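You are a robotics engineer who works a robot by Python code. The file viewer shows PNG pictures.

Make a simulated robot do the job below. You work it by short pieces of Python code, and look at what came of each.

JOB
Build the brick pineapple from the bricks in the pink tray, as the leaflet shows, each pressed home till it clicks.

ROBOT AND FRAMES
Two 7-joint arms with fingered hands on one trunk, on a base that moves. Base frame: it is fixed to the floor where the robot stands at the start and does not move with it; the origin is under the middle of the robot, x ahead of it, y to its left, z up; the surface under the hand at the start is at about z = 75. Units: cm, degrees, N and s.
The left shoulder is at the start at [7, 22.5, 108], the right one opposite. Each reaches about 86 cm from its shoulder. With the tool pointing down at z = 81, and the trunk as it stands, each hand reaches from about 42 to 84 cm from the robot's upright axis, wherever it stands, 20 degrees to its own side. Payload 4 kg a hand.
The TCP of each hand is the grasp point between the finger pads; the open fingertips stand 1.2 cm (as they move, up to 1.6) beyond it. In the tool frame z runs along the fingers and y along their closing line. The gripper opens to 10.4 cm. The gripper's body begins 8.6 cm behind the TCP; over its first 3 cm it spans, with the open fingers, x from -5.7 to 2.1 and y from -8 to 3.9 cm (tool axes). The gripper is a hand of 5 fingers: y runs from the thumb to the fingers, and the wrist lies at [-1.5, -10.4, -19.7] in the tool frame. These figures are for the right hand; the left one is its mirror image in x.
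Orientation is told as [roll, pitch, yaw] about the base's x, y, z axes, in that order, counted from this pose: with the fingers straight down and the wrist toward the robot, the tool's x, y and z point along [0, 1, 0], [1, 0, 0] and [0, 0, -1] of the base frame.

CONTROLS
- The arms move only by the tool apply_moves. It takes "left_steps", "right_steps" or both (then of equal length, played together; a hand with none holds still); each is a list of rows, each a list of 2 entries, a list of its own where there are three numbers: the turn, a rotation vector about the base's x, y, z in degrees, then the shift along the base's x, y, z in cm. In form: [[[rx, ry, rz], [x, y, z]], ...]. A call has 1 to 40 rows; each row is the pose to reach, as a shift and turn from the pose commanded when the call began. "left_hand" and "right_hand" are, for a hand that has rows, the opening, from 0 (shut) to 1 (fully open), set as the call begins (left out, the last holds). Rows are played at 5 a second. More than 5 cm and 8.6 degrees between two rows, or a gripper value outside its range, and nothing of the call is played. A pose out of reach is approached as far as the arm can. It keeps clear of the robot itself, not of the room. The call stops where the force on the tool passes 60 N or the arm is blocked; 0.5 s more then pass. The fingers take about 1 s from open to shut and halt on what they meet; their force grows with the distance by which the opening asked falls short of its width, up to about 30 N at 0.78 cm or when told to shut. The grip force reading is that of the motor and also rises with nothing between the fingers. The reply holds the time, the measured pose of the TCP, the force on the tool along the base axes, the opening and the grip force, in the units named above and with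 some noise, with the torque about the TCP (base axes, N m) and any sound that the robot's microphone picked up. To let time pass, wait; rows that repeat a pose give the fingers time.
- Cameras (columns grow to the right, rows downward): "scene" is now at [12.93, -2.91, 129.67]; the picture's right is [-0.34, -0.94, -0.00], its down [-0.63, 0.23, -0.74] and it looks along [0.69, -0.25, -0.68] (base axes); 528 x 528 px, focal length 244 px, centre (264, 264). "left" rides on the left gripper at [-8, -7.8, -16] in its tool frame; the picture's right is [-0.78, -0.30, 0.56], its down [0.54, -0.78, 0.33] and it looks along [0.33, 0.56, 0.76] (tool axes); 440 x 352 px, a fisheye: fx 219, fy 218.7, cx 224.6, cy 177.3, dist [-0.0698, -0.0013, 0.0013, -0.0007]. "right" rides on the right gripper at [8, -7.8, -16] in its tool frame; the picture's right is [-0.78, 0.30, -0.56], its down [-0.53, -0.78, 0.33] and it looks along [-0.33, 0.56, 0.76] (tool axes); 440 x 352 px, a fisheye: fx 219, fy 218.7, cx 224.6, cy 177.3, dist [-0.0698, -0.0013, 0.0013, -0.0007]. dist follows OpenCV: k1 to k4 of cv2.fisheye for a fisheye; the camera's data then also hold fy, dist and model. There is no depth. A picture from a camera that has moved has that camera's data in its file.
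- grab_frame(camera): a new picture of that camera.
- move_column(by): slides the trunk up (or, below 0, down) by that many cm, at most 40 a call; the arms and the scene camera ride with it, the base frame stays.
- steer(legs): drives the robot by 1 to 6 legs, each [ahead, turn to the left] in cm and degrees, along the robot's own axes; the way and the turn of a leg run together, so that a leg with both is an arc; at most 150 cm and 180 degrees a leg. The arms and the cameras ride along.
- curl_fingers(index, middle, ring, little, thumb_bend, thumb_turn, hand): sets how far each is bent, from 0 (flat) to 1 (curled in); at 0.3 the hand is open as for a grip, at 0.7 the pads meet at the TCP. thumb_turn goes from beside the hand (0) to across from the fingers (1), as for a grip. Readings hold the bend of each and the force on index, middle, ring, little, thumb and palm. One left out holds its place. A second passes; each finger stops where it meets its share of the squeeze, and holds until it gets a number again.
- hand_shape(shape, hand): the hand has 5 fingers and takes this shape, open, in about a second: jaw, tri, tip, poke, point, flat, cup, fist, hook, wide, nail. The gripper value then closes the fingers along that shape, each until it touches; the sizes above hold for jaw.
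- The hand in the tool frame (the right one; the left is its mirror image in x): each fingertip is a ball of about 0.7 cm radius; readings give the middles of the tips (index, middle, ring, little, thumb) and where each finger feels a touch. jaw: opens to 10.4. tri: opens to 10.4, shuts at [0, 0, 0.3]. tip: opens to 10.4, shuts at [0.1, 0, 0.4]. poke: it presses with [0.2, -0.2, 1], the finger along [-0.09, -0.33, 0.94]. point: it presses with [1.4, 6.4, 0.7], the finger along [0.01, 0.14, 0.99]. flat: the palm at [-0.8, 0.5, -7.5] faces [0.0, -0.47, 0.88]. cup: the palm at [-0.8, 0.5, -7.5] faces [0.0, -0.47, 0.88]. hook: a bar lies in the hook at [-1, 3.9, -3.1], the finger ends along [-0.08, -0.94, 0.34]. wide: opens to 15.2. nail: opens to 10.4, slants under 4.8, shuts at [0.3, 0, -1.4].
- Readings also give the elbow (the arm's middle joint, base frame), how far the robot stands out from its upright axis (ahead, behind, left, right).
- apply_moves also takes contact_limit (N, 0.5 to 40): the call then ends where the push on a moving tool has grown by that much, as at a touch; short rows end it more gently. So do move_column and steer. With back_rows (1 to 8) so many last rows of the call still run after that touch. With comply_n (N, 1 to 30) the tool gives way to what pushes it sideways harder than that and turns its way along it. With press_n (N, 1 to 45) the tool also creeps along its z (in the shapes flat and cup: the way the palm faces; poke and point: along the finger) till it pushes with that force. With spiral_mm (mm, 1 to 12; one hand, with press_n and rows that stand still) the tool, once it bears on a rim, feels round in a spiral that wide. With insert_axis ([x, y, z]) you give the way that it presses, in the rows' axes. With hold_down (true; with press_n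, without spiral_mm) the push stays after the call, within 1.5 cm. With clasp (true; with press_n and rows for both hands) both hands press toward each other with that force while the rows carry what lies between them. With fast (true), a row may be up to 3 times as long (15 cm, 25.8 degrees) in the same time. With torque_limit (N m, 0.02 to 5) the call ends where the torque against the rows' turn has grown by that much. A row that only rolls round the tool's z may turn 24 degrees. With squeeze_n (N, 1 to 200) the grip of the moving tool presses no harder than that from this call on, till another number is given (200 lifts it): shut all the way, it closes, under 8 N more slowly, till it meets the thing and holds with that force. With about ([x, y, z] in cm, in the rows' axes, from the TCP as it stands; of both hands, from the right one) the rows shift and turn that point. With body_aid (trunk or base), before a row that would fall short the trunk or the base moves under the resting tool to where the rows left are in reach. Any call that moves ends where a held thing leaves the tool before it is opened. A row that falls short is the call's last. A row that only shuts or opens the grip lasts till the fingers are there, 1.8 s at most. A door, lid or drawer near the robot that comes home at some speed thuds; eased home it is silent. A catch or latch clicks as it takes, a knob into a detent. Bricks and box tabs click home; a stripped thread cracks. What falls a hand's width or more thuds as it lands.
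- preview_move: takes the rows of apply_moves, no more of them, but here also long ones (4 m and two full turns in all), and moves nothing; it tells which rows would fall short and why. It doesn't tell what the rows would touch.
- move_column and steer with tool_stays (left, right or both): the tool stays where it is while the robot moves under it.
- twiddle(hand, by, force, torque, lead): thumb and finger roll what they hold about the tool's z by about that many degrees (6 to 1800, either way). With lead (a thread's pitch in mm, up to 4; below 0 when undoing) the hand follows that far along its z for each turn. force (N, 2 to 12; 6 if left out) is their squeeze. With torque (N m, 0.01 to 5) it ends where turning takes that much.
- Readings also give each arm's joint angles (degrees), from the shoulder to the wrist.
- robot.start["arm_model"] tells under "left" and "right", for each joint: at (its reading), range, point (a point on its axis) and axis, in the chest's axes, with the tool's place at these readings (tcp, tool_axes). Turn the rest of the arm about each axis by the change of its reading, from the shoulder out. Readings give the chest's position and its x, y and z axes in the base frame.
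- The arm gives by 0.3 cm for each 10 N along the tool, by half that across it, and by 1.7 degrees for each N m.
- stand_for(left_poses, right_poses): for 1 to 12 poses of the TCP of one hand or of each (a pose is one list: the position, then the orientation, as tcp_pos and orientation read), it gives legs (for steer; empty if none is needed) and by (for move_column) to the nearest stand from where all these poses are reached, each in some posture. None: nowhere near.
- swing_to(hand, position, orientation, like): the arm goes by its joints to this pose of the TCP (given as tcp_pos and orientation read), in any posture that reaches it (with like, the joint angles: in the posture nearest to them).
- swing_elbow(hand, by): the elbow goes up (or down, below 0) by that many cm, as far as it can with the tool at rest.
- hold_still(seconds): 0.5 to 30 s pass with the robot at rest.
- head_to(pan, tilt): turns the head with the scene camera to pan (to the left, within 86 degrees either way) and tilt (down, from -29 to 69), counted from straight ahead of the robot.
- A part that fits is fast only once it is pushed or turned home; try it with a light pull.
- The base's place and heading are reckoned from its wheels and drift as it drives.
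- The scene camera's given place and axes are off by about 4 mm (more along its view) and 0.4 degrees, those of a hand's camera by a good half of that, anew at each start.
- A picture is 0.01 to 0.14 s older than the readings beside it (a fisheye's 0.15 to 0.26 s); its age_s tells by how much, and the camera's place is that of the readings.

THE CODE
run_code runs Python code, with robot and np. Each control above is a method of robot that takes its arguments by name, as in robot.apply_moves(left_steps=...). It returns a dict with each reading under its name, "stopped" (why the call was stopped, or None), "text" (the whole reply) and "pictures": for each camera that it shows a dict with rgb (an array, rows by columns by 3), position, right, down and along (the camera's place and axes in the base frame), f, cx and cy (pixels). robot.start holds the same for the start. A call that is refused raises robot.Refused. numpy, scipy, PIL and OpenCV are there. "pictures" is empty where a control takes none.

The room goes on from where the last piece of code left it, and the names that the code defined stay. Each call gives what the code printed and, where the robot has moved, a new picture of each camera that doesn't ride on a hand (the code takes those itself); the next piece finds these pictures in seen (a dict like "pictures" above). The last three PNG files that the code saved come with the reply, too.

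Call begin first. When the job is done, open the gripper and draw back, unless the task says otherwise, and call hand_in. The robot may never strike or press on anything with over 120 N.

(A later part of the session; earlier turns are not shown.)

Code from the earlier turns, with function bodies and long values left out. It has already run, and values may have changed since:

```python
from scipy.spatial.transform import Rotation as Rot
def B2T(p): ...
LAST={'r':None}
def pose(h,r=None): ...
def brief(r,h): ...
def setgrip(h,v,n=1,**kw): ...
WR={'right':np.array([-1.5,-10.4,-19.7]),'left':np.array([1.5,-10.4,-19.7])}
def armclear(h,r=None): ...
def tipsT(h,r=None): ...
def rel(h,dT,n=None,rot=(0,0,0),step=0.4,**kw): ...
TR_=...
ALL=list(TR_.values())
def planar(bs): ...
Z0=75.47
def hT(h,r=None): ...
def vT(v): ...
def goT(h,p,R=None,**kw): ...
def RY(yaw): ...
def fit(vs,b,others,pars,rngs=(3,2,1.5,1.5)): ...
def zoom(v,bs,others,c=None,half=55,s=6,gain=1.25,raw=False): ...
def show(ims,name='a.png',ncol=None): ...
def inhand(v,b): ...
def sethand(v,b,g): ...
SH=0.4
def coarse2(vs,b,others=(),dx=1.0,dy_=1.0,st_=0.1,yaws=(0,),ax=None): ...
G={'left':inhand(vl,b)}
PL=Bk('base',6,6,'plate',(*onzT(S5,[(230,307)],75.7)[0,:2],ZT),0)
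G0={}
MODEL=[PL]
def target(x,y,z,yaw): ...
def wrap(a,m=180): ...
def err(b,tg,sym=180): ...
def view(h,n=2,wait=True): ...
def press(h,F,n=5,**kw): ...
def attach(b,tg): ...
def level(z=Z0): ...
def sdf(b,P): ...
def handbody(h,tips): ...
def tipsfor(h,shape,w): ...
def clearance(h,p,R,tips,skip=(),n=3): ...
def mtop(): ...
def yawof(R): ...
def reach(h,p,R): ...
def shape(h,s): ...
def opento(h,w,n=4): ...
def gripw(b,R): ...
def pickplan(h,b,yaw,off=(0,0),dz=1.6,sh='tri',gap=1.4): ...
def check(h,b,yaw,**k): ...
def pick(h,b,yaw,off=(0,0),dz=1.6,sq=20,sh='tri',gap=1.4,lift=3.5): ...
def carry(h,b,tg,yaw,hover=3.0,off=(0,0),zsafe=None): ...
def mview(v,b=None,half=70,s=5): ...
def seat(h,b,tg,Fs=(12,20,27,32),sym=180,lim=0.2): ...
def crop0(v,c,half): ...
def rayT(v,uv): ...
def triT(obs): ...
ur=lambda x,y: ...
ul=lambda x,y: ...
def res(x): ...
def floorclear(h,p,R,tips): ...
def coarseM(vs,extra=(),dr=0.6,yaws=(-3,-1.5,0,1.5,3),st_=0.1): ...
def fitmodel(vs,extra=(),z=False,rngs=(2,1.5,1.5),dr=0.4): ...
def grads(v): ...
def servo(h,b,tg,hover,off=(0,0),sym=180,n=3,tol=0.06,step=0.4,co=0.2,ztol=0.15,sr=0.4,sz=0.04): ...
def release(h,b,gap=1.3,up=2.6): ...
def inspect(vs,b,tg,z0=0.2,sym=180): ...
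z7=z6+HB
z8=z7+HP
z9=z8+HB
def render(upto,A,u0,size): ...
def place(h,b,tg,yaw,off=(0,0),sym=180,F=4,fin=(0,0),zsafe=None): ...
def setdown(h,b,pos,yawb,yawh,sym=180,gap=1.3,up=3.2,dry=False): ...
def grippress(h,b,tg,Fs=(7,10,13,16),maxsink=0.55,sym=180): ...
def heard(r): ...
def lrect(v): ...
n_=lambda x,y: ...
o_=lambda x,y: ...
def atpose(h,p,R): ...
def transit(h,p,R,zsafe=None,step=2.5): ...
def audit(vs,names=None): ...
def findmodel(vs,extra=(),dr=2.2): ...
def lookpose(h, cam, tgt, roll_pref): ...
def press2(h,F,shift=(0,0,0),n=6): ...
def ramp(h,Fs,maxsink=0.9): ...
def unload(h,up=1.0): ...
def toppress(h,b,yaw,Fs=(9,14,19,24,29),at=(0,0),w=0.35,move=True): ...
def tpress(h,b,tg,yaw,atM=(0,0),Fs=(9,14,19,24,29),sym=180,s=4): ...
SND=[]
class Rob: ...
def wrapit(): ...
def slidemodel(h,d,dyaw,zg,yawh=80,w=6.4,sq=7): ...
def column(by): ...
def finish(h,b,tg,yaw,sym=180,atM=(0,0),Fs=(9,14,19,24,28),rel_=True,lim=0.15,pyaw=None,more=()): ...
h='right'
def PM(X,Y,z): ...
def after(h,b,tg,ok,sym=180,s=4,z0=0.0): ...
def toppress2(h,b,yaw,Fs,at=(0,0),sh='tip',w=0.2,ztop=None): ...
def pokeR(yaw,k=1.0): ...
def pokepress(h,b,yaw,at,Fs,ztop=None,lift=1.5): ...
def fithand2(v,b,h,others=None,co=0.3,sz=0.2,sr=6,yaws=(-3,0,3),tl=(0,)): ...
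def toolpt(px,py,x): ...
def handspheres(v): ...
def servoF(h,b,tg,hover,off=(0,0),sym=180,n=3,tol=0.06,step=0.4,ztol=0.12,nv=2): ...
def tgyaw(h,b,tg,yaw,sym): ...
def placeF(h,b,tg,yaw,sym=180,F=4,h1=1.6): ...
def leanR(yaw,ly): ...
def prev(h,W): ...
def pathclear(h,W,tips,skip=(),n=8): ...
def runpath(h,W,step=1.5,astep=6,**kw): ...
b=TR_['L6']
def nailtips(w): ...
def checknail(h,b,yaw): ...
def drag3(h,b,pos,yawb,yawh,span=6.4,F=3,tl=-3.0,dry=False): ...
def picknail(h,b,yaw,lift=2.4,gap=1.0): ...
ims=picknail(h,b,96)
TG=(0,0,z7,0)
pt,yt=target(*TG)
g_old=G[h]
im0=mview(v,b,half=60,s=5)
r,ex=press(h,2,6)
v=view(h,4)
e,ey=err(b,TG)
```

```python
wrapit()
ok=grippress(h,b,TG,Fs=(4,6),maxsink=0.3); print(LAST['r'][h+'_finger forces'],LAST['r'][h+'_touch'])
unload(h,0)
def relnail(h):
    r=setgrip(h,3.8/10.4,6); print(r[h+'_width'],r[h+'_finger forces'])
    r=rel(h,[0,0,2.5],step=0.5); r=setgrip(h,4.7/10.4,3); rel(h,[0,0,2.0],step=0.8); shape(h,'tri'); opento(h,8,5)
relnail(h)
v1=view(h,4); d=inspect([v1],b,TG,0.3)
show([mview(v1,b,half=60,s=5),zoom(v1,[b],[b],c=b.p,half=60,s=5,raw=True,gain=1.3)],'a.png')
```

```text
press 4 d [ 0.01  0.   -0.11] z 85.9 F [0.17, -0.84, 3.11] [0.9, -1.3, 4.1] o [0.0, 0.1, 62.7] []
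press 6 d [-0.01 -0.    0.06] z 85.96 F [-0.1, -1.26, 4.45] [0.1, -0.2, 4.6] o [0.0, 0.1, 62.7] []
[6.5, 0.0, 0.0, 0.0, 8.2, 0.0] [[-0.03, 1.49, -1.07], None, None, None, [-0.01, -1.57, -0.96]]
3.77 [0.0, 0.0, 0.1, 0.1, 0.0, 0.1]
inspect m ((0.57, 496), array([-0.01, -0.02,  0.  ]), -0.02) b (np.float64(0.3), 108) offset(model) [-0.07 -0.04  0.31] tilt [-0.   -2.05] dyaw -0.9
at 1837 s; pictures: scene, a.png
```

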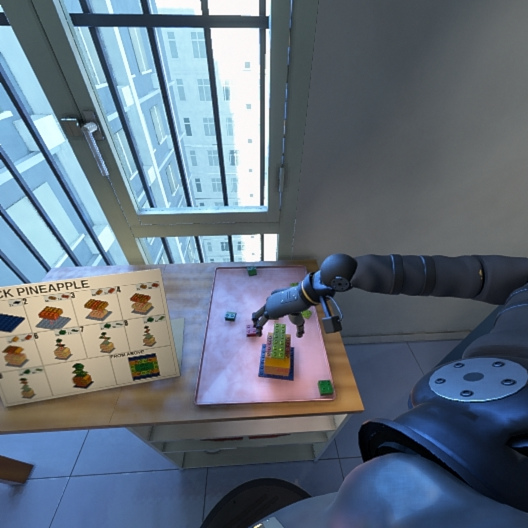

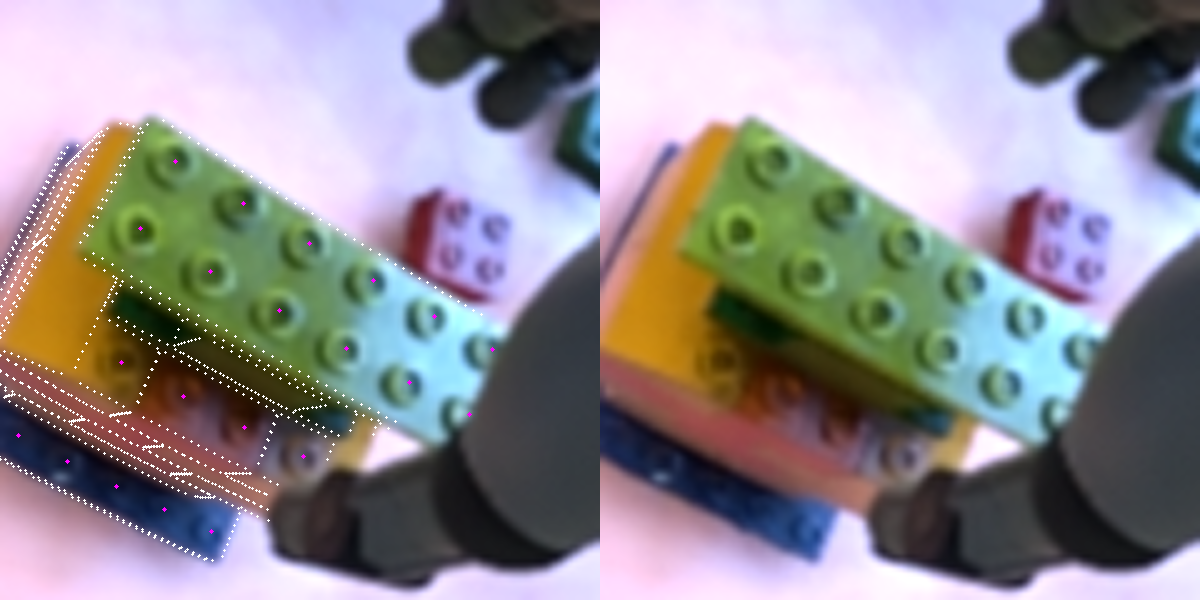

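```python
wrapit()
n0=len(SND)
p,y=target(*TG); b.p=p+[0,0,0.3]
opento(h,0.35,6)
ok,ims=tpress(h,b,TG,82,(-0.1,0),(8,12,16,20,24))
print(SND[n0:])
show(ims,'a.png')
```

```text
press 4 d [-0.09  0.1  -0.39] z 88.79 F(T) [-0.23  0.44  2.25]  
  press 8 d [-0.03  0.02 -0.03] z 88.76 F(T) [-0.07 -0.03  6.76]  
   >> heard click at 1849.9 in apply_moves
  press 12 d [ 0.12 -0.02 -0.48] z 88.28 F(T) [-0.6  -0.21 10.18] heard: click 
inspect m ((0.61, 547), array([ 0.01, -0.01,  0.  ]), 0.14) b (np.float64(0.38), 108) offset(model) [-0.01 -0.04 -0.01] tilt [ 2.74 -0.14] dyaw -0.3
clicked
[(1849.9, 'apply_moves', 'click')]
at 1858 s; pictures: scene, a.png
```

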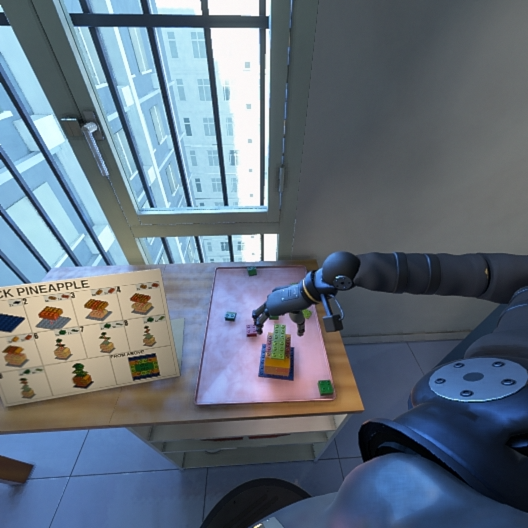

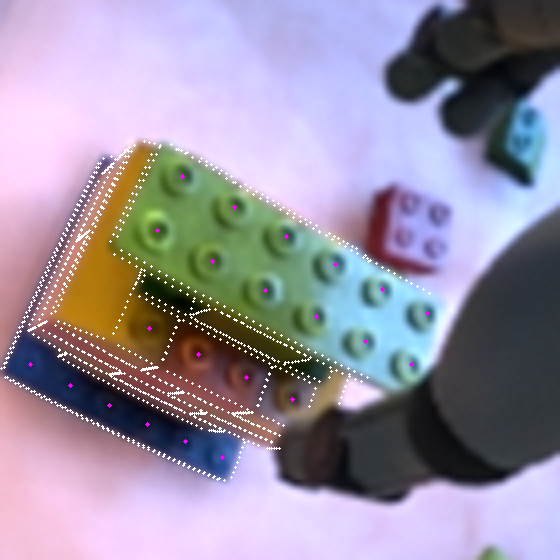

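```python
wrapit()
b=TR_['G2b']
check(h,b,88,dz=1.75,gap=1.3)
yaw,R,w,p=pickplan(h,b,88,(0,0),1.75,'tri',1.3)
print(pathclear(h,[(p+[0,0,15],R),(p,R)],tipsfor(h,'tri',4.5),[b]))
ims=pick(h,b,88,dz=1.75,sq=14,gap=1.3)
TG=tgyaw(h,b,(0,0,z8,0),82,90); print(TG)
ims+=placeF(h,b,TG,82,90); armclear(h)
show(ims,'a.png',2)
```

```text
G2b right 88 w 3.2 [(2.97, 'L4a'), (3.38, 'R2'), (6.87, 'L6')] every row is in reach
[(3.18, 'L6'), (2.97, 'L4a')]
look (np.float64(0.16), 95) [0.1  0.03 0.  ] -2.3 open 4.43
gripped (np.float64(0.28), 59) [-0.05 -0.2   1.78] yaw off 0.4 w 2.58 [7.4, 6.0, 0.0, 0.0, 13.5, 0.0]
inhand (np.float64(0.12), 56) [-0.04 -0.21  1.77] tilt [ 0.07 -0.01] yaw -2.45
(0, 0, 11.520000000000001, -180.0)
servoF m (0.46, 625) [0.15 0.07] -0.25 tilt [-0.06 -0.19] | err(model) [-0.03 -0.07 -1.8 ] -0.1
servoF m (0.58, 632) [ 0.01 -0.02] -0.11 tilt [-0.03 -0.14] | err(model) [ 0.02  0.03 -1.15] -0.2
servoF m (0.54, 639) [0.01 0.  ] 0.01 tilt [-0.04 -0.19] | err(model) [ 0.03  0.02 -1.16] -0.2
servoF m (0.54, 603) [-0.1  -0.06] 0.14 tilt [-0.1  -0.21] | err(model) [ 0.01  0.08 -0.48] 0.5
servoF m (0.59, 607) [0.02 0.04] 0.02 tilt [-0.04 -0.17] | err(model) [ 0.06 -0.04 -0.65] -0.0
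press 4 d [-0.17  0.04 -0.45] z 89.03 F [0.13, -0.02, 2.48] [-0.5, 0.3, 4.5] o [-0.1, -0.2, 62.3] []
servoF m (0.54, 590) [-0.02  0.06] -0.03 tilt [ 0.08 -0.19] | err(model) [-0.03 -0.01 -0.32] 0.0
right elbow [ 61.89 -61.08 115.19] wrist [ 71.12 -32.01 108.69] forearm-leaf 41.7 cam-leaf 40.1 hand-leaf 27.8 q [31.4, 80.5, -53.1, 129.1, 75.1, -42.1, -8.6]
at 1885 s; pictures: scene, a.png
```

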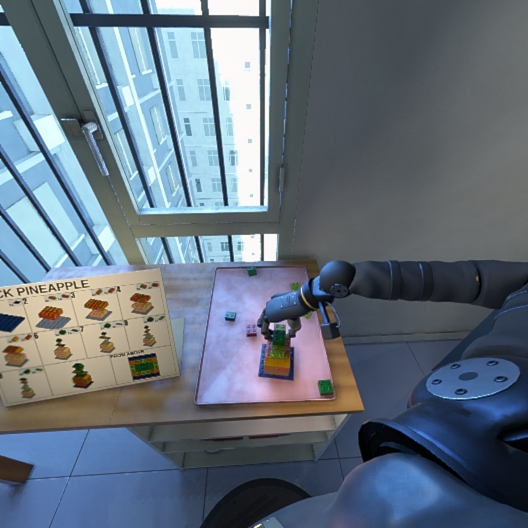

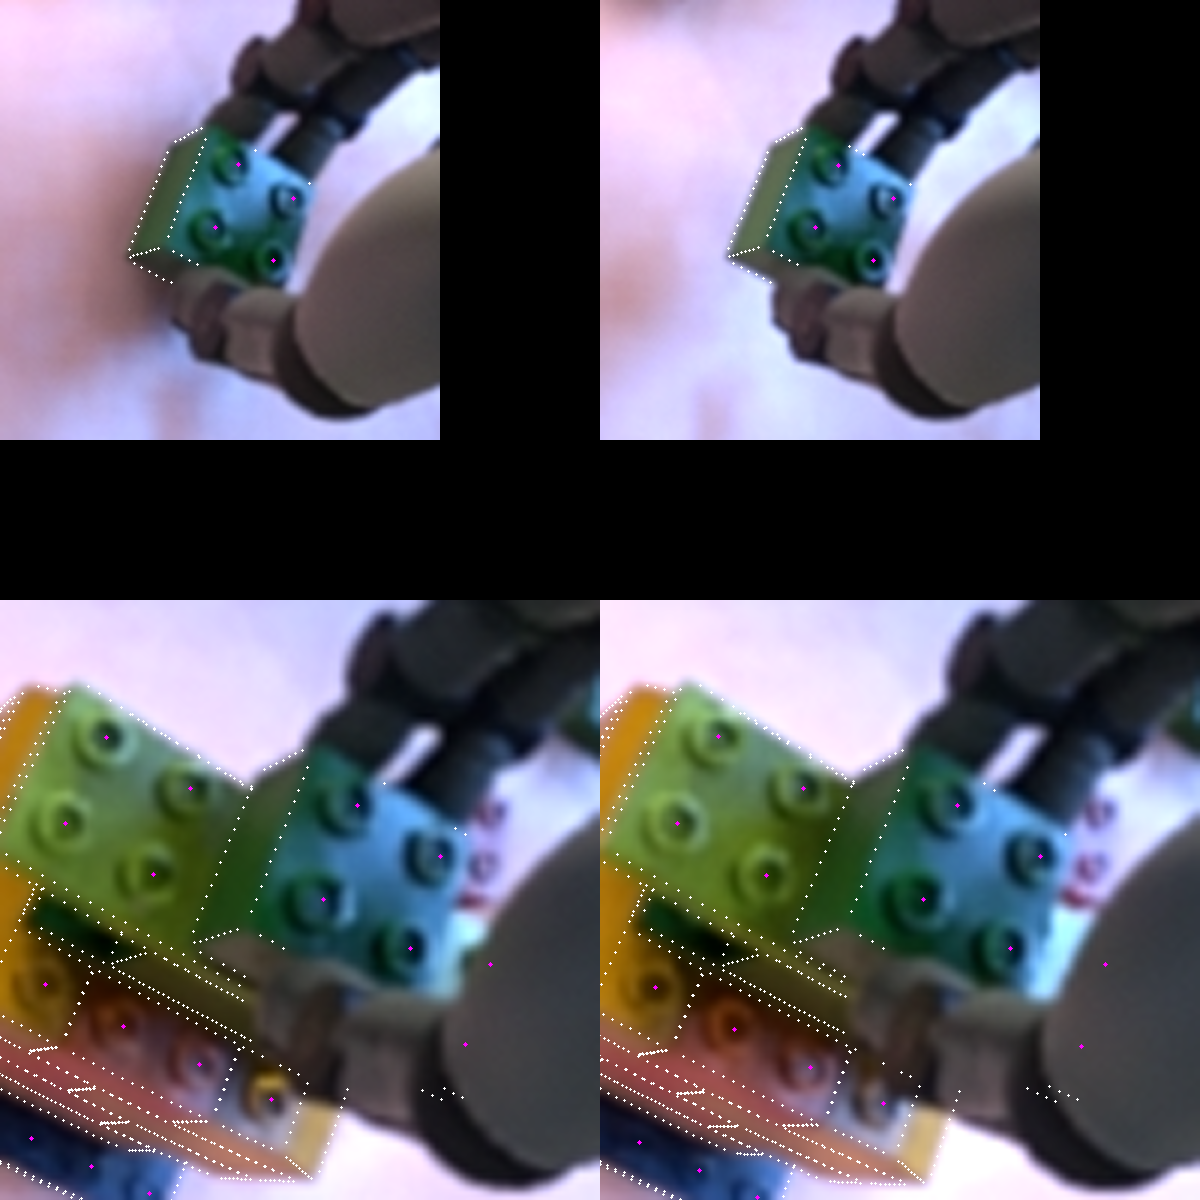

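```python
wrapit()
def griphome(h,b,TG,sym,Fs=(8,12,16)):
    n0=len(SND)
    ok=grippress(h,b,TG,Fs=Fs,sym=sym,maxsink=0.7)
    unload(h,0); release(h,b)
    ok=len(SND)>n0 and SND[-1][2]=='click'
    v1=view(h,4); d=inspect([v1],b,TG,0.0 if ok else 0.2,sym)
    if ok: attach(b,TG)
    print(ok,SND[n0:])
    return ok,[mview(v1,b,half=50,s=6),zoom(v1,[b],[b],c=b.p,half=50,s=6,raw=True,gain=1.4)],v1
ok,ims,v1=griphome(h,b,TG,90)
audit([v1])
show(ims,'a.png')
```

```text
press 8 d [ 0.   -0.01 -0.04] z 88.99 F [-0.69, 0.04, 7.04] [-1.9, 0.7, 8.5] o [-0.3, -0.3, 62.4] []
press 12 d [0.18 0.21 0.1 ] z 89.09 F [-0.68, 0.09, 10.86] [-0.6, -0.8, 12.1] o [-0.4, -0.3, 62.4] []
press 16 d [-0.07 -0.12 -0.18] z 88.91 F [-1.62, -0.61, 14.82] [-2.1, -0.9, 16.5] o [-0.3, -0.4, 62.4] []
inspect m ((0.57, 582), array([ 0.11, -0.03,  0.  ]), 0.04) b (np.float64(0.19), 91) offset(model) [-0.11 -0.1   0.24] tilt [ 0.61 -1.3 ] dyaw 0.8
False []
base (np.float64(0.15), 96) [0.09 0.01 0.06] [-0.11  0.01] -0.0
Y4a (np.float64(0.15), 46) [-0.2  -0.07 -0.02] [0.23 0.28] 0.3
O4b (np.float64(0.2), 25) [ 0.17  0.21 -0.03] [0.14 0.04] -0.6
Y4b (np.float64(0.27), 62) [-0.02  0.18  0.07] [0.23 0.05] 0.0
Y4c (np.float64(0.21), 22) [ 0.06  0.06 -0.02] [-0.02 -0.01] 4.6
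Y3a (np.float64(0.16), 23) [ 0.16  0.41 -0.08] [-0.06  0.19] -2.4
Y3b (np.float64(0.19), 21) [ 0.57  0.27 -0.13] [-0.25  0.1 ] 1.8
O3a (np.float64(0.31), 37) [ 0.19  0.24 -0.03] [-0.08  0.19] 0.9
O4c (np.float64(0.34), 42) [ 0.09  0.01 -0.06] [-0.33 -0.15] 0.0
YSa (np.float64(0.73), 42) [-0.03  0.1   0.15] [-0.07 -0.38] -1.9
YSb (np.float64(0.4), 61) [-0.02 -0.02 -0.06] [0.41 0.33] 0.1
GP (np.float64(0.76), 30) [-0.02 -0.02  0.  ] [0. 0.] -0.0
G2a (np.float64(0.27), 42) [ 0.13  0.02 -0.05] [0.39 0.07] 2.0
L6 (np.float64(0.37), 81) [0.01 0.07 0.21] [0.44 0.06] -0.6
at 1896 s; pictures: scene, a.png
```

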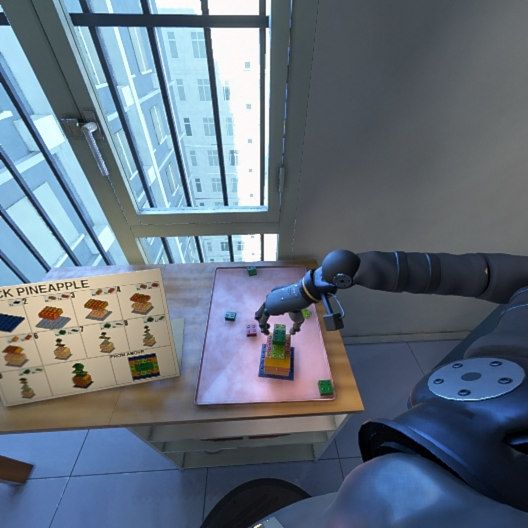

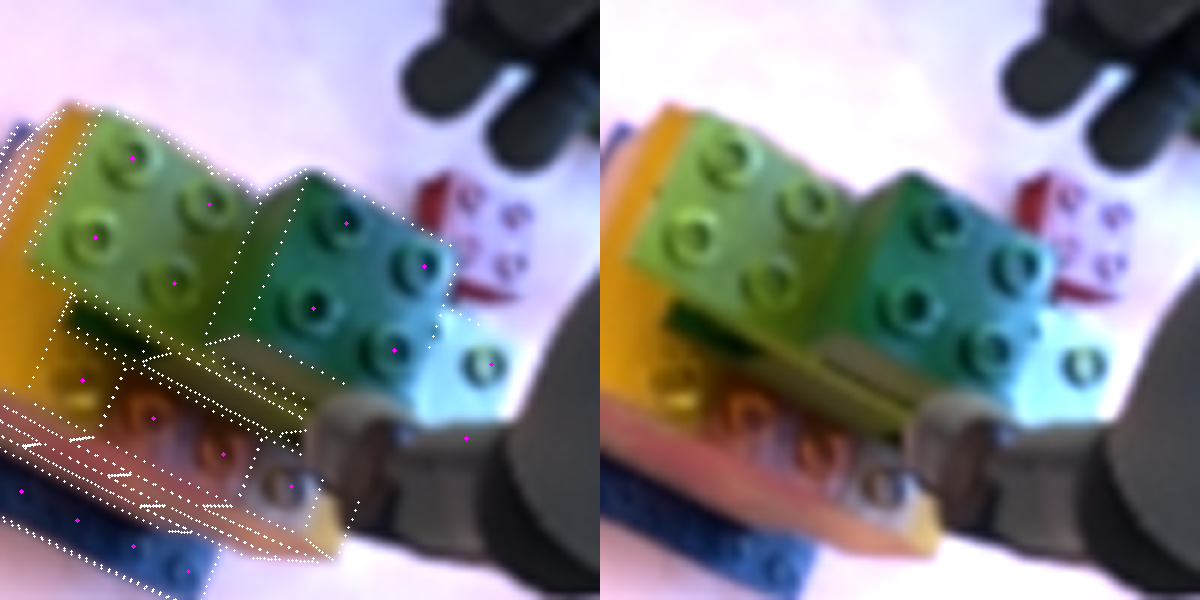

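```python
wrapit()
n0=len(SND)
p,y=target(*TG); b.p=p+[0,0,0.3]
opento(h,0.35,6)
ok,ims=tpress(h,b,TG,82,(-0.05,0),(8,12,16,20,24),sym=90)
print(SND[n0:])
show(ims,'a.png')
```

```text
press 4 d [-0.    0.16 -0.21] z 90.87 F(T) [-0.02  0.7   4.22]  
  press 8 d [-0.01  0.08 -0.34] z 90.53 F(T) [-0.53  1.17  6.37]  
  press 12 d [ 0.05 -0.02 -0.01] z 90.52 F(T) [ 0.6   1.45 12.41]  
  press 16 d [-0.05  0.03 -0.01] z 90.51 F(T) [-0.28  0.42 16.32]  
  press 20 d [-0.06  0.04 -0.03] z 90.48 F(T) [-0.31 -1.35 19.27]  
  press 24 d [-0.01 -0.   -0.15] z 90.33 F(T) [ 0.51  0.25 21.86]  
   >> heard click at 1914.2 in hold_still
inspect m ((0.55, 651), array([-0.01,  0.03,  0.  ]), 0.35) b (np.float64(0.16), 86) offset(model) [-0.07 -0.04 -0.08] tilt [ 0.5  -0.33] dyaw 1.0
NO CLICK
[(1914.2, 'hold_still', 'click')]
at 1923 s; pictures: scene, a.png
```

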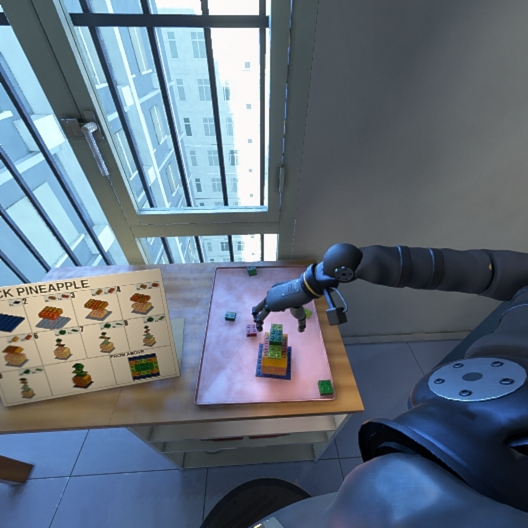

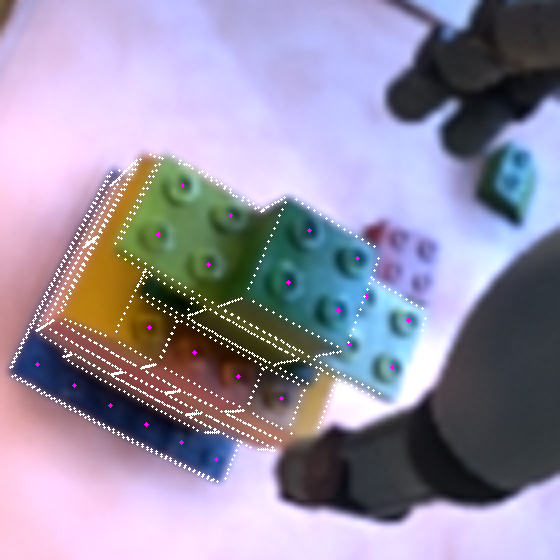

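```python
wrapit()
attach(b,TG); print(PL.p,PL.yaw,mtop())
b=TR_['L4a']; TG=(0,0,z9,90); pt,yt=target(*TG)
p,R=checknail(h,b,-35)
yh=wrap(PL.yaw,180)
W=[(np.array([82,-26,95.]),RY(30)),(p+[0,0,18],R),(p,R),(p+[0,0,17],R),(pt+[0,0,2],RY(yh)),(pt+[0,0,-0.3],RY(yh))]
print(prev(h,W)); print(pathclear(h,W[:5],nailtips(4.2),[b]))
```

```text
[ 71.39 -20.79  75.47] 172.0357163955436 89.30999999999979
L4a -35 [(1.28, 'rim'), (2.4, 'L4b'), (4.1, 'L6')] every row is in reach
every row is in reach
[(4.64, 'G2b'), (10.11, 'L6'), (1.28, 'rim'), (2.67, 'rim'), (2.52, 'G2b')]
at 1923 s; pictures: scene
```

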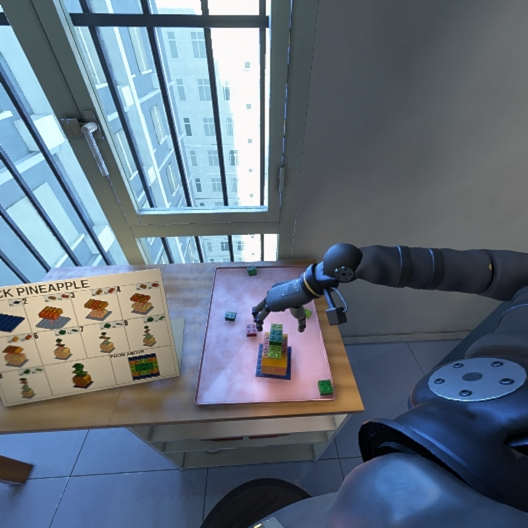

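```python
wrapit()
def armmodel(h):
    r=LAST['r']; p,R=pose(h,r); w=B2T(p+R@WR[h]); e=B2T(r[h+'_elbow']); t=np.linspace(0,1,30)[:,None]; P=w+t*(e-w)
    print('forearm axis to model %.1f'%min(sdf(x,P).min() for x in MODEL),'elbow',e,'q',r[h+'_joint angles'])
opento(h,4.6)
runpath(h,W[:2],step=2,astep=7); armmodel(h)
runpath(h,[(p+[0,0,5.4],R)]); armmodel(h)
def picknail(h,b,yaw,lift=2.4,gap=1.0,move=True):
    yaw=yaw+wrap(b.yaw+90-yaw,180); R=RY(yaw); mid=np.array([0.13,-0.05,-1.41])
    p=b.p+[0,0,1.15]-R@mid
    if move: transit(h,p+[0,0,5.0],R)
    shape(h,'nail')
    r=setgrip(h,(3.2+gap)/10.4,8); r=setgrip(h,(3.2+gap)/10.4,3)
    v=view(h); p0=b.p.copy(); coarse2([v],b,ALL+MODEL,0.3,0.3,0.1,yaws=(-2,0,2)); s=fit([v],b,ALL+MODEL,planar([b])); print('look',s,b.p-p0,round(b.yaw,1),r[h+'_width'])
    assert s and s[0]<0.6 and np.linalg.norm(b.p-p0)<0.6
    yaw=yaw+wrap(b.yaw+90-yaw,180); R=RY(yaw); p=b.p+[0,0,1.15]-R@mid
    pv,Rv=vT(v); rv=Rot.from_matrix(R@Rv.T).as_rotvec(degrees=True); d=p-pv
    r=rel(h,[d[0],d[1],-2],rot=rv,n=3); r=rel(h,[0,0,d[2]+2],step=0.4,contact_limit=3); assert not r['stopped'],r['stopped']
    r,ex=press(h,3,7); print(tipsT(h)[[0,4]],r[h+'_finger forces'],r[h+'_touch']); armmodel(h)
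    assert tipsT(h)[[0,4],2].max()<Z0+1.0
    r=setgrip(h,0,8,squeeze_n=5,press_n=3); print(r[h+'_finger forces'],r[h+'_width'],r[h+'_touch'])
    v1=view(h); g=inhand(v1,b); g=(np.array([g[0][0],-0.13,-0.65]),g[1]); G[h]=G0[h]=g
    r=rel(h,[0,0,lift],step=0.8); print(r[h+'_finger forces'],r[h+'_width'],r['stopped'],r[h+'_touch'])
    assert not r['stopped']
    ALL.remove(b); v2=view(h,4); fithand2(v2,b,h,tl=(-4,0,4),sz=0.1); G0[h]=G[h]
    return [zoom(v2,[b],[b],s=5,half=65)]
ims=picknail(h,b,-35,move=False)
show(ims,'a.png')
```

```text
forearm axis to model 24.5 elbow [ 65.98 -54.65 109.45] q [39.9, 63.2, -44.5, 114.0, 34.3, -103.9, 97.3]
forearm axis to model 12.8 elbow [ 64.76 -53.46 105.36] q [30.9, 58.3, -51.9, 104.0, 23.4, -90.2, 103.9]
look (np.float64(0.1), 87) [-0.12  0.17  0.  ] 54.9 4.31
press 3 d [ 0.08 -0.09 -0.58] z 74.66 F [-0.12, -0.13, 0.92] [-0.9, 0.2, 3.5] o [-0.2, -0.4, -54.5] []
[[ 90.73 -32.64  76.12]
 [ 86.1  -29.36  76.18]] [3.2, 0.1, 0.0, 0.0, 0.8, 0.0] [[0.53, 2.58, -0.66], None, None, None, [-0.13, -2.3, -0.68]]
forearm axis to model 8.2 elbow [ 64.63 -52.07 102.63] q [28.1, 53.8, -53.8, 96.3, 18.5, -84.5, 105.2]
[6.9, 0.0, 0.1, 0.1, 6.2, 0.0] 2.67 [[0.14, 1.51, -1.02], None, None, None, [-0.02, -1.72, -0.97]]
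[5.0, 0.1, 0.0, 0.0, 5.0, 0.1] 2.59 None [[0.15, 1.56, -1.03], None, None, None, [0.03, -1.72, -0.96]]
  try -4 (np.float64(0.11), 56) [ 0.08 -0.16 -0.63] [1.8  3.86] 55.5
  try 0 (np.float64(0.1), 56) [ 0.08 -0.16 -0.63] [1.8  3.42] 55.7
  try 4 (np.float64(0.09), 56) [ 0.09 -0.17 -0.63] [1.95 3.17] 55.8
at 1945 s; pictures: scene, a.png
```

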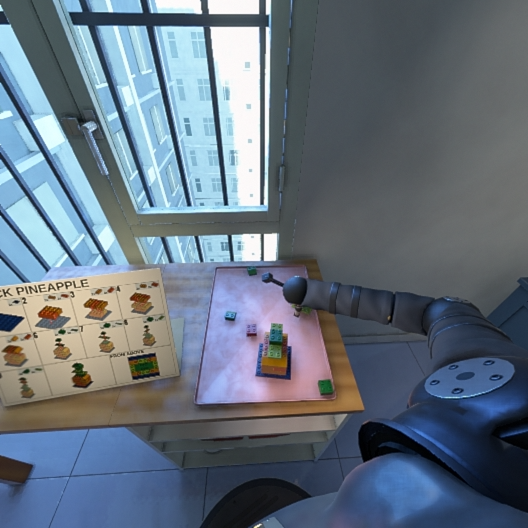

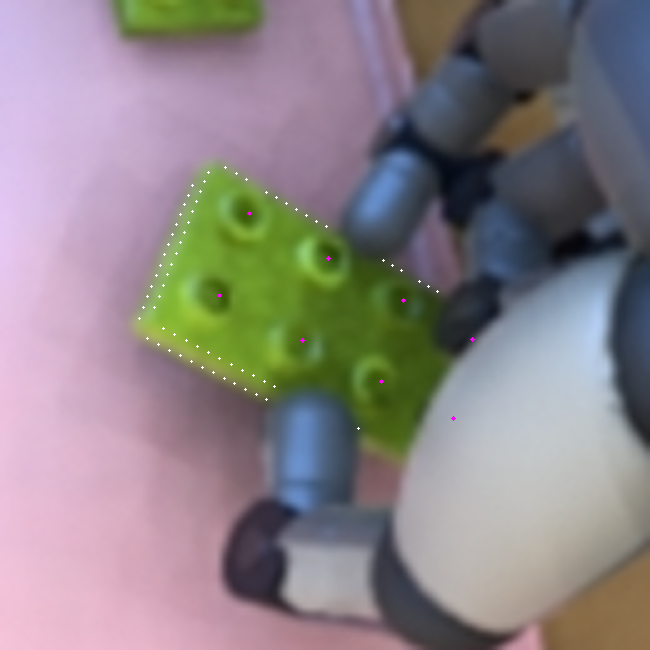

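```python
wrapit()
def placeN(h,b,TG,yaw):
    carry(h,b,TG,yaw,1.9,zsafe=mtop()+2.2)
    v=view(h,4); sethand(v,b,G[h]); print(fitmodel([v],[b]+ALL)); g_old=G[h]
    s=fithand2(v,b,h,tl=(0,),sz=0.05,co=0.2); print('was',g_old[0]); armmodel(h)
    if s[0]>0.3: G[h]=g_old; print('kept old G')
    im0=mview(v,b,half=60,s=5)
    v=servoF(h,b,TG,1.1,n=1,tol=0.1); v=servoF(h,b,TG,0.7,n=2)
    r,ex=press(h,2,6); print(r[h+'_finger forces'],r[h+'_touch'])
    v=view(h,4); sethand(v,b,G[h]); print(fitmodel([v],[b]+ALL)); fithand2(v,b,h,tl=(0,),sz=0.05,co=0.2); e,ey=err(b,TG); print('ERR',e@PL.R,ey)
    return [im0,mview(v,b,half=60,s=5),zoom(v,[b],[b],c=b.p,half=60,s=5,raw=True,gain=1.4)]
ims=placeN(h,b,TG,-8)
show(ims,'a.png')
```

```text
((0.41, 699), array([-0.08, -0.  ,  0.  ]), 0.47)
  try 0 (np.float64(0.31), 65) [ 0.16 -0.24 -0.63] [0.32 8.24] 79.0
was [ 0.09 -0.17 -0.63]
forearm axis to model 21.3 elbow [ 65.99 -50.71 103.73] q [34.7, 52.7, -57.2, 140.5, 21.1, -113.7, 99.2]
kept old G
servoF m (0.39, 695) [0.01 0.  ] 0.0 tilt [-2.63  2.46] | err(model) [ 0.03 -0.06 -1.98] 0.4
servoF m (0.36, 683) [ 0.08 -0.09] -0.07 tilt [-2.79  2.39] | err(model) [-0.05  0.02 -1.02] -0.2
servoF m (0.37, 684) [0.01 0.01] -0.05 tilt [-2.79  2.39] | err(model) [-0.05  0.01 -1.01] -0.3
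servoF m (0.4, 695) [-0.04  0.07] 0.13 tilt [-2.65  2.44] | err(model) [ 0.07 -0.07 -0.79] 0.4
servoF m (0.38, 674) [-0.   0.1] -0.1 tilt [-2.7   2.44] | err(model) [-0.05  0.05 -0.69] -0.2
press 2 d [ 0.04 -0.11 -0.34] z 88.66 F [0.07, -0.72, 0.92] [-0.4, -0.8, 1.0] o [-0.1, -0.2, -27.8] []
[6.2, 0.1, 0.0, 0.1, 6.2, 0.0] [[0.01, 1.56, -0.96], None, None, None, [0.02, -1.59, -0.86]]
((0.38, 676), array([ 0.08, -0.07,  0.  ]), -0.43)
  try 0 (np.float64(0.15), 60) [ 0.15 -0.2  -0.63] [0.9 2.3] 81.5
ERR [-0.05  0.03 -0.4 ] 0.46310449042408663
at 1957 s; pictures: scene, a.png
```

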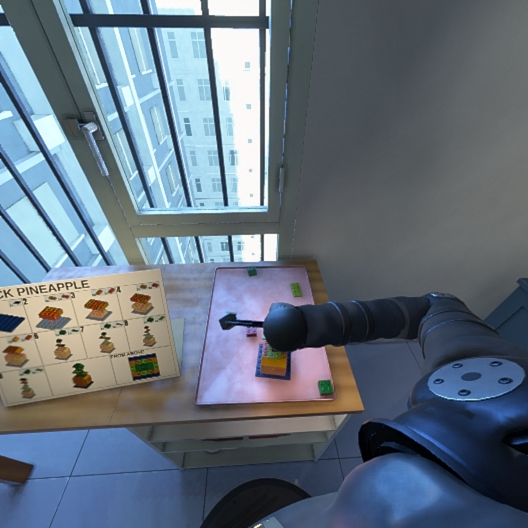

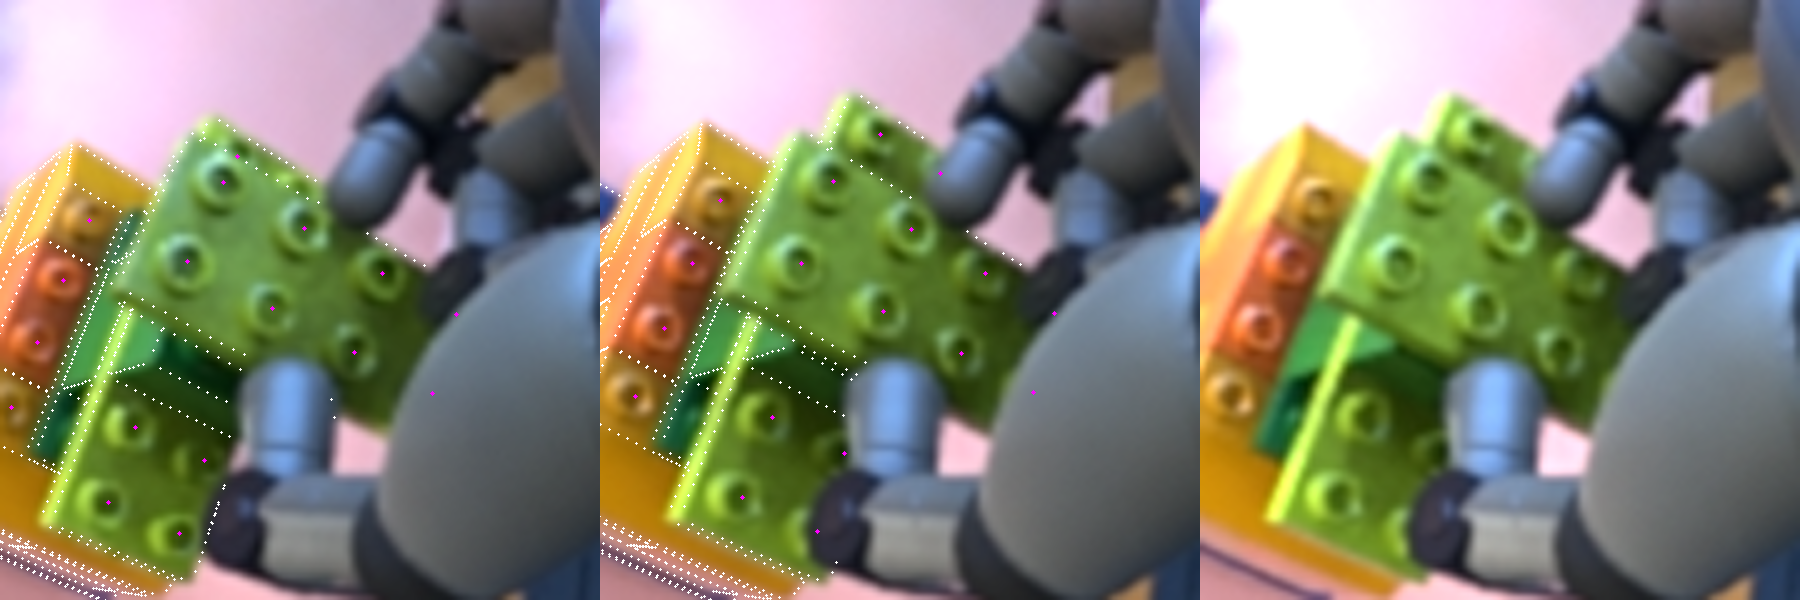

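```python
wrapit()
ok=grippress(h,b,TG,Fs=(4,6),maxsink=0.3); print(LAST['r'][h+'_finger forces'],LAST['r'][h+'_touch'])
unload(h,0)
r=setgrip(h,3.8/10.4,6); print(r[h+'_width'],r[h+'_finger forces'])
r=rel(h,[0,0,2.2],step=0.5); p0,R0=hT(h); print(p0,r['stopped'])
pt,yt=target(*TG)
W=[(p0+[1.5,0,1.5],RY(15)),(pt+[0,0,4.6],RY(82))]; print(prev(h,W))
runpath(h,W); shape(h,'tri'); opento(h,8,6)
v1=view(h,4); d=inspect([v1],b,TG,0.3)
show([mview(v1,b,half=60,s=5),zoom(v1,[b],[b],c=b.p,half=60,s=5,raw=True,gain=1.3)],'a.png')
```

```text
press 4 d [-0.08 -0.04 -0.07] z 88.59 F [-0.48, -0.61, 2.72] [0.3, -0.8, 4.9] o [0.0, -0.3, -27.8] []
press 6 d [ 0.06  0.13 -0.02] z 88.57 F [-0.5, -0.14, 4.99] [-0.2, -0.3, 5.2] o [0.0, -0.3, -27.8] []
[7.3, 0.0, 0.0, 0.0, 7.4, 0.1] [[0.06, 1.54, -1.06], None, None, None, [-0.01, -1.6, -1.02]]
3.83 [0.0, 0.0, 0.0, 0.1, 0.0, 0.0]
[ 71.51 -20.77  90.79] None
every row is in reach
inspect m ((0.68, 585), array([0.02, 0.02, 0.  ]), -0.19) b (np.float64(0.33), 89) offset(model) [-0.09 -0.04  0.15] tilt [0.32 0.47] dyaw 1.1
at 1973 s; pictures: scene, a.png
```

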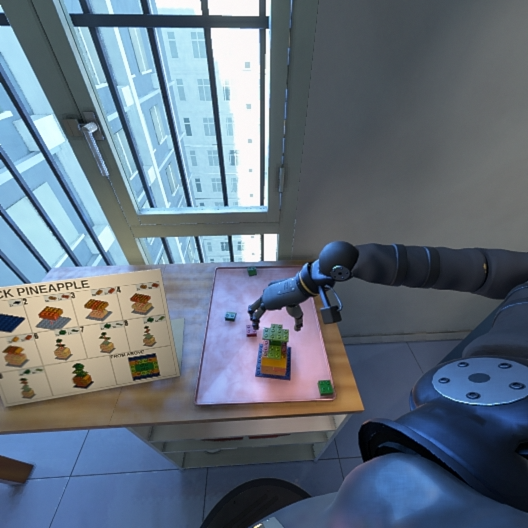

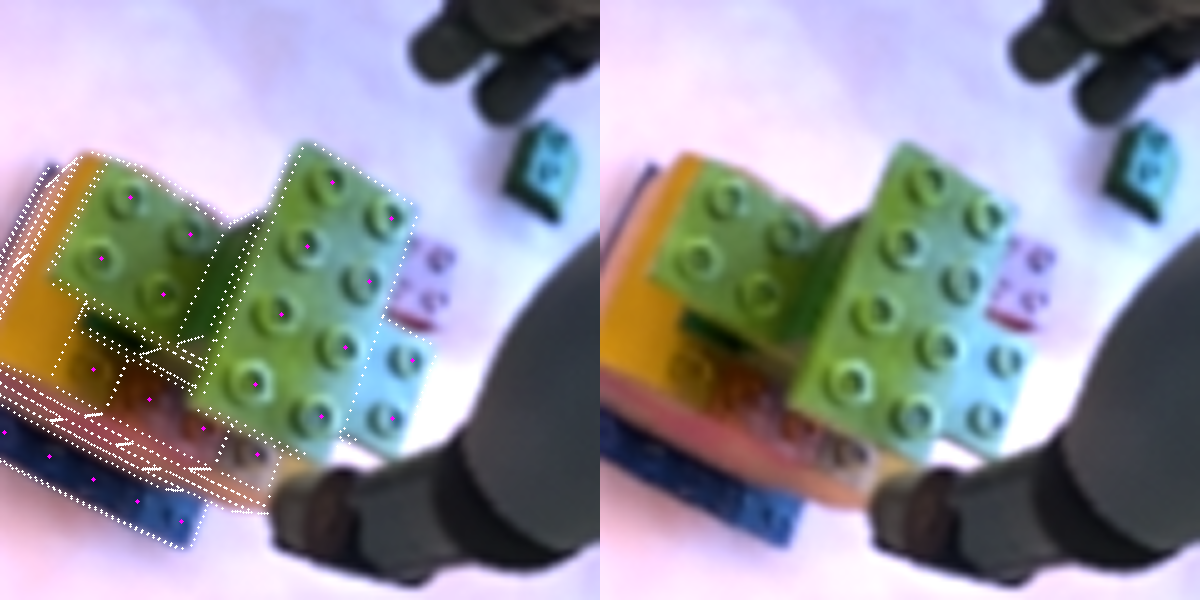

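```python
wrapit()
def thome(h,b,TG,yaw,atM=(0,0),Fs=(8,12,16,20,24),sym=180,z=0.3):
    n0=len(SND); p,y=target(*TG); b.p=p+[0,0,z]
    opento(h,0.35,6)
    ok,ims=tpress(h,b,TG,yaw,atM,Fs,sym=sym,s=5)
    ok=len(SND)>n0 and SND[-1][2]=='click'
    if ok: attach(b,TG)
    print('HOME' if ok else 'not home',SND[n0:]); return ok,ims
ok,ims=thome(h,b,TG,82)
show(ims,'a.png')
```

```text
press 4 d [-0.15  0.01 -0.47] z 91.36 F(T) [0.14 0.43 2.97]  
  press 8 d [-0.02  0.05 -0.18] z 91.18 F(T) [-0.31 -0.19  8.01]  
   >> heard click at 1987.1 in apply_moves
  press 12 d [ 0.01 -0.03 -0.11] z 91.07 F(T) [ 0.6  -0.46 10.1 ] heard: click 
inspect m ((0.66, 594), array([0.05, 0.06, 0.  ]), -0.13) b (np.float64(0.34), 93) offset(model) [-0.06 -0.02 -0.05] tilt [-0.31 -0.94] dyaw 0.5
clicked
HOME [(1987.1, 'apply_moves', 'click')]
at 1994 s; pictures: scene, a.png
```

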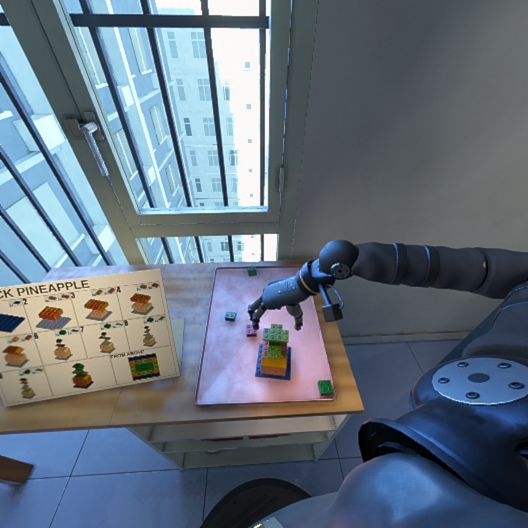

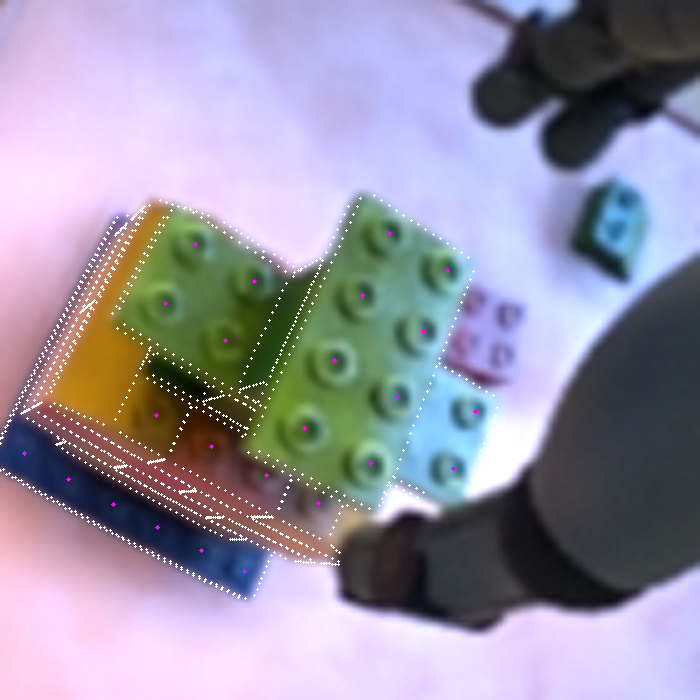

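```python
wrapit()
b=TR_['G2c']; opento(h,4.4,5)
R=RY(93); p=b.p+[0,0,5.3]
W=[(np.array([74,-32,94.5]),RY(90)),(np.array([71,-33.6,85.]),R),(p,R)]
print(prev(h,W),pathclear(h,W,tipsfor(h,'tri',4.4)))
print(prev(h,W+[(p-[0,0,3.4],R)]))
```

```text
every row is in reach [(2.89, 'L4a'), (4.0, 'L4a'), (2.31, 'G2c')]
every row is in reach
at 1996 s; pictures: scene
```

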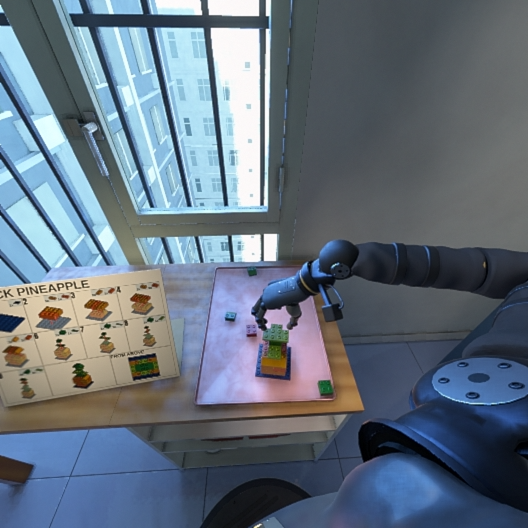

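```python
wrapit()
runpath(h,W,step=1.8); armmodel(h)
v=view(h); p0=b.p.copy(); coarse2([v],b,ALL+MODEL,0.4,0.4,0.1,yaws=(-3,0,3)); print('look',fit([v],b,ALL+MODEL,planar([b])),b.p-p0,b.yaw); im0=zoom(v,[b],ALL,half=60,s=5)
opento(h,0.35,8)
R=RY(90+wrap(b.yaw,90)); p=b.p+[0,0,b.h+SH+1.1+0.5]
r=goT(h,p,R,step=0.6,contact_limit=3,quiet=True); r,ex=press(h,2.5,7); print(r[h+'_finger forces'])
d=np.array([2.0,1.6,0]); r=rel(h,d,n=7,press_n=2.5); brief(r,h)
rel(h,[0,0,2.2],step=0.6); opento(h,4.5,6); b.p=b.p+d
v=view(h); print(coarse2([v],b,ALL+MODEL,1.0,1.0,0.1,yaws=np.arange(-15,15.1,3))); print('after',fit([v],b,ALL+MODEL,planar([b]),(2,1.5,1.5)),b.p,round(b.yaw,1))
check(h,b,93,dz=1.75,gap=1.3)
show([im0,zoom(v,[b],ALL,half=60,s=5)],'a.png')
```

```text
forearm axis to model 23.4 elbow [ 57.81 -64.16 123.25] q [21.9, 97.3, -75.3, 127.4, 106.1, -15.0, -63.9]
look (np.float64(0.16), 88) [ 0.2  -0.07  0.  ] 2.8592815342656133
press 2.5 d [-0.08  0.09 -0.46] z 78.92 F [0.0, -0.08, 0.44] [0.7, 0.2, 3.1] o [0.0, -0.6, 73.4] []
[3.3, 0.1, 0.0, 0.1, 0.0, 0.0]
right T [ 65.6  -31.89  78.93] o [0.1, -0.3, 73.4] F [-1.8, -0.9, 4.1] w 0.33 stop None {}
(np.float64(15.1), array([-0.48, -0.32, -0.  ]), np.float64(3.0))
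after (np.float64(0.18), 96) [ 65.21 -32.41  75.47] 5.2
G2c right 95 w 3.2 [(-0.16, 'rim'), (3.55, 'base'), (3.87, 'O3a')] every row is in reach
at 2012 s; pictures: scene, a.png
```

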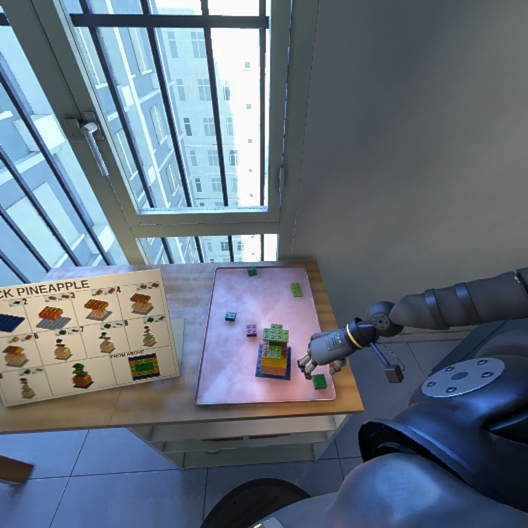

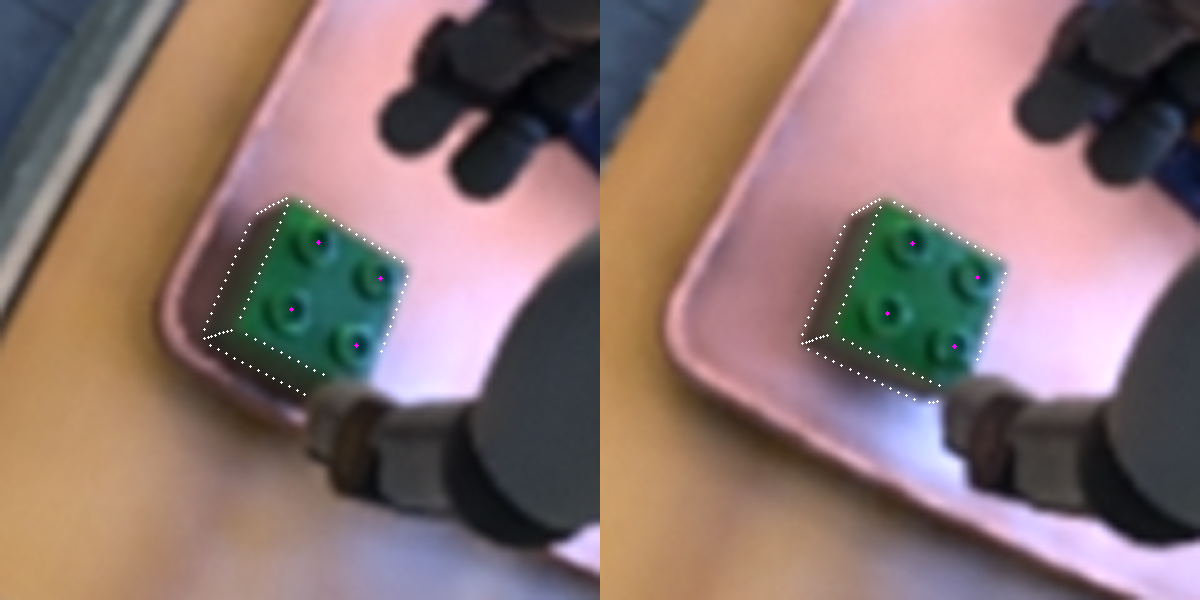

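```python
wrapit()
opento(h,0.35,8)
R=RY(90+wrap(b.yaw,90)); p=b.p+[0,0,b.h+SH+1.1+0.5]
r=goT(h,p,R,step=0.6,contact_limit=3,quiet=True); r,ex=press(h,2.5,7); print(r[h+'_finger forces'])
d=np.array([0.6,1.7,0]); r=rel(h,d,n=7,press_n=2.5); brief(r,h)
rel(h,[0,0,2.0],step=0.6); opento(h,4.4,6); b.p=b.p+d*0.8
v=view(h); print(coarse2([v],b,ALL+MODEL,1.0,1.0,0.1,yaws=np.arange(-15,15.1,3))); print('after',fit([v],b,ALL+MODEL,planar([b]),(2,1.5,1.5)),b.p,round(b.yaw,1))
yaw,R,w,p=pickplan(h,b,93,(0,0),1.75,'tri',1.2)
cl=pathclear(h,[(p+[0,0,3.6],R),(p,R)],tipsfor(h,'tri',4.4),[b]); print(cl)
if 'transit0' not in globals(): transit0=transit
ZS=[None]
def transit(h,p,R,zsafe=None,step=2.5): return transit0(h,p,R,ZS[0] if (zsafe is None) else zsafe,step)
assert min(cl)[0]>0.2
ZS[0]=80.5
try: ims=pick(h,b,93,dz=1.75,sq=14,gap=1.2)
finally: ZS[0]=None
show(ims,'a.png')
```

```text
press 2.5 d [ 0.02 -0.05 -0.7 ] z 78.88 F [0.06, -0.14, -0.15] [0.2, -0.2, 1.3] o [0.1, 0.0, 75.9] []
[1.0, 0.0, 0.1, 0.0, 0.0, 0.0]
right T [ 65.69 -30.79  78.72] o [0.1, 0.0, 75.9] F [0.1, -0.2, -0.5] w 0.47 stop None {}
(np.float64(14.3), array([-0.42, -0.94, -0.  ]), np.float64(0.0))
after (np.float64(0.13), 102) [ 65.32 -32.01  75.47] 6.0
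[(2.41, 'YSb'), (0.14, 'rim')]
Traceback (most recent call last):
  File "code185", line 13, in <module>
    assert min(cl)[0]>0.2
           ^^^^^^^^^^^^^^
AssertionError
at 2024 s; pictures: scene
```

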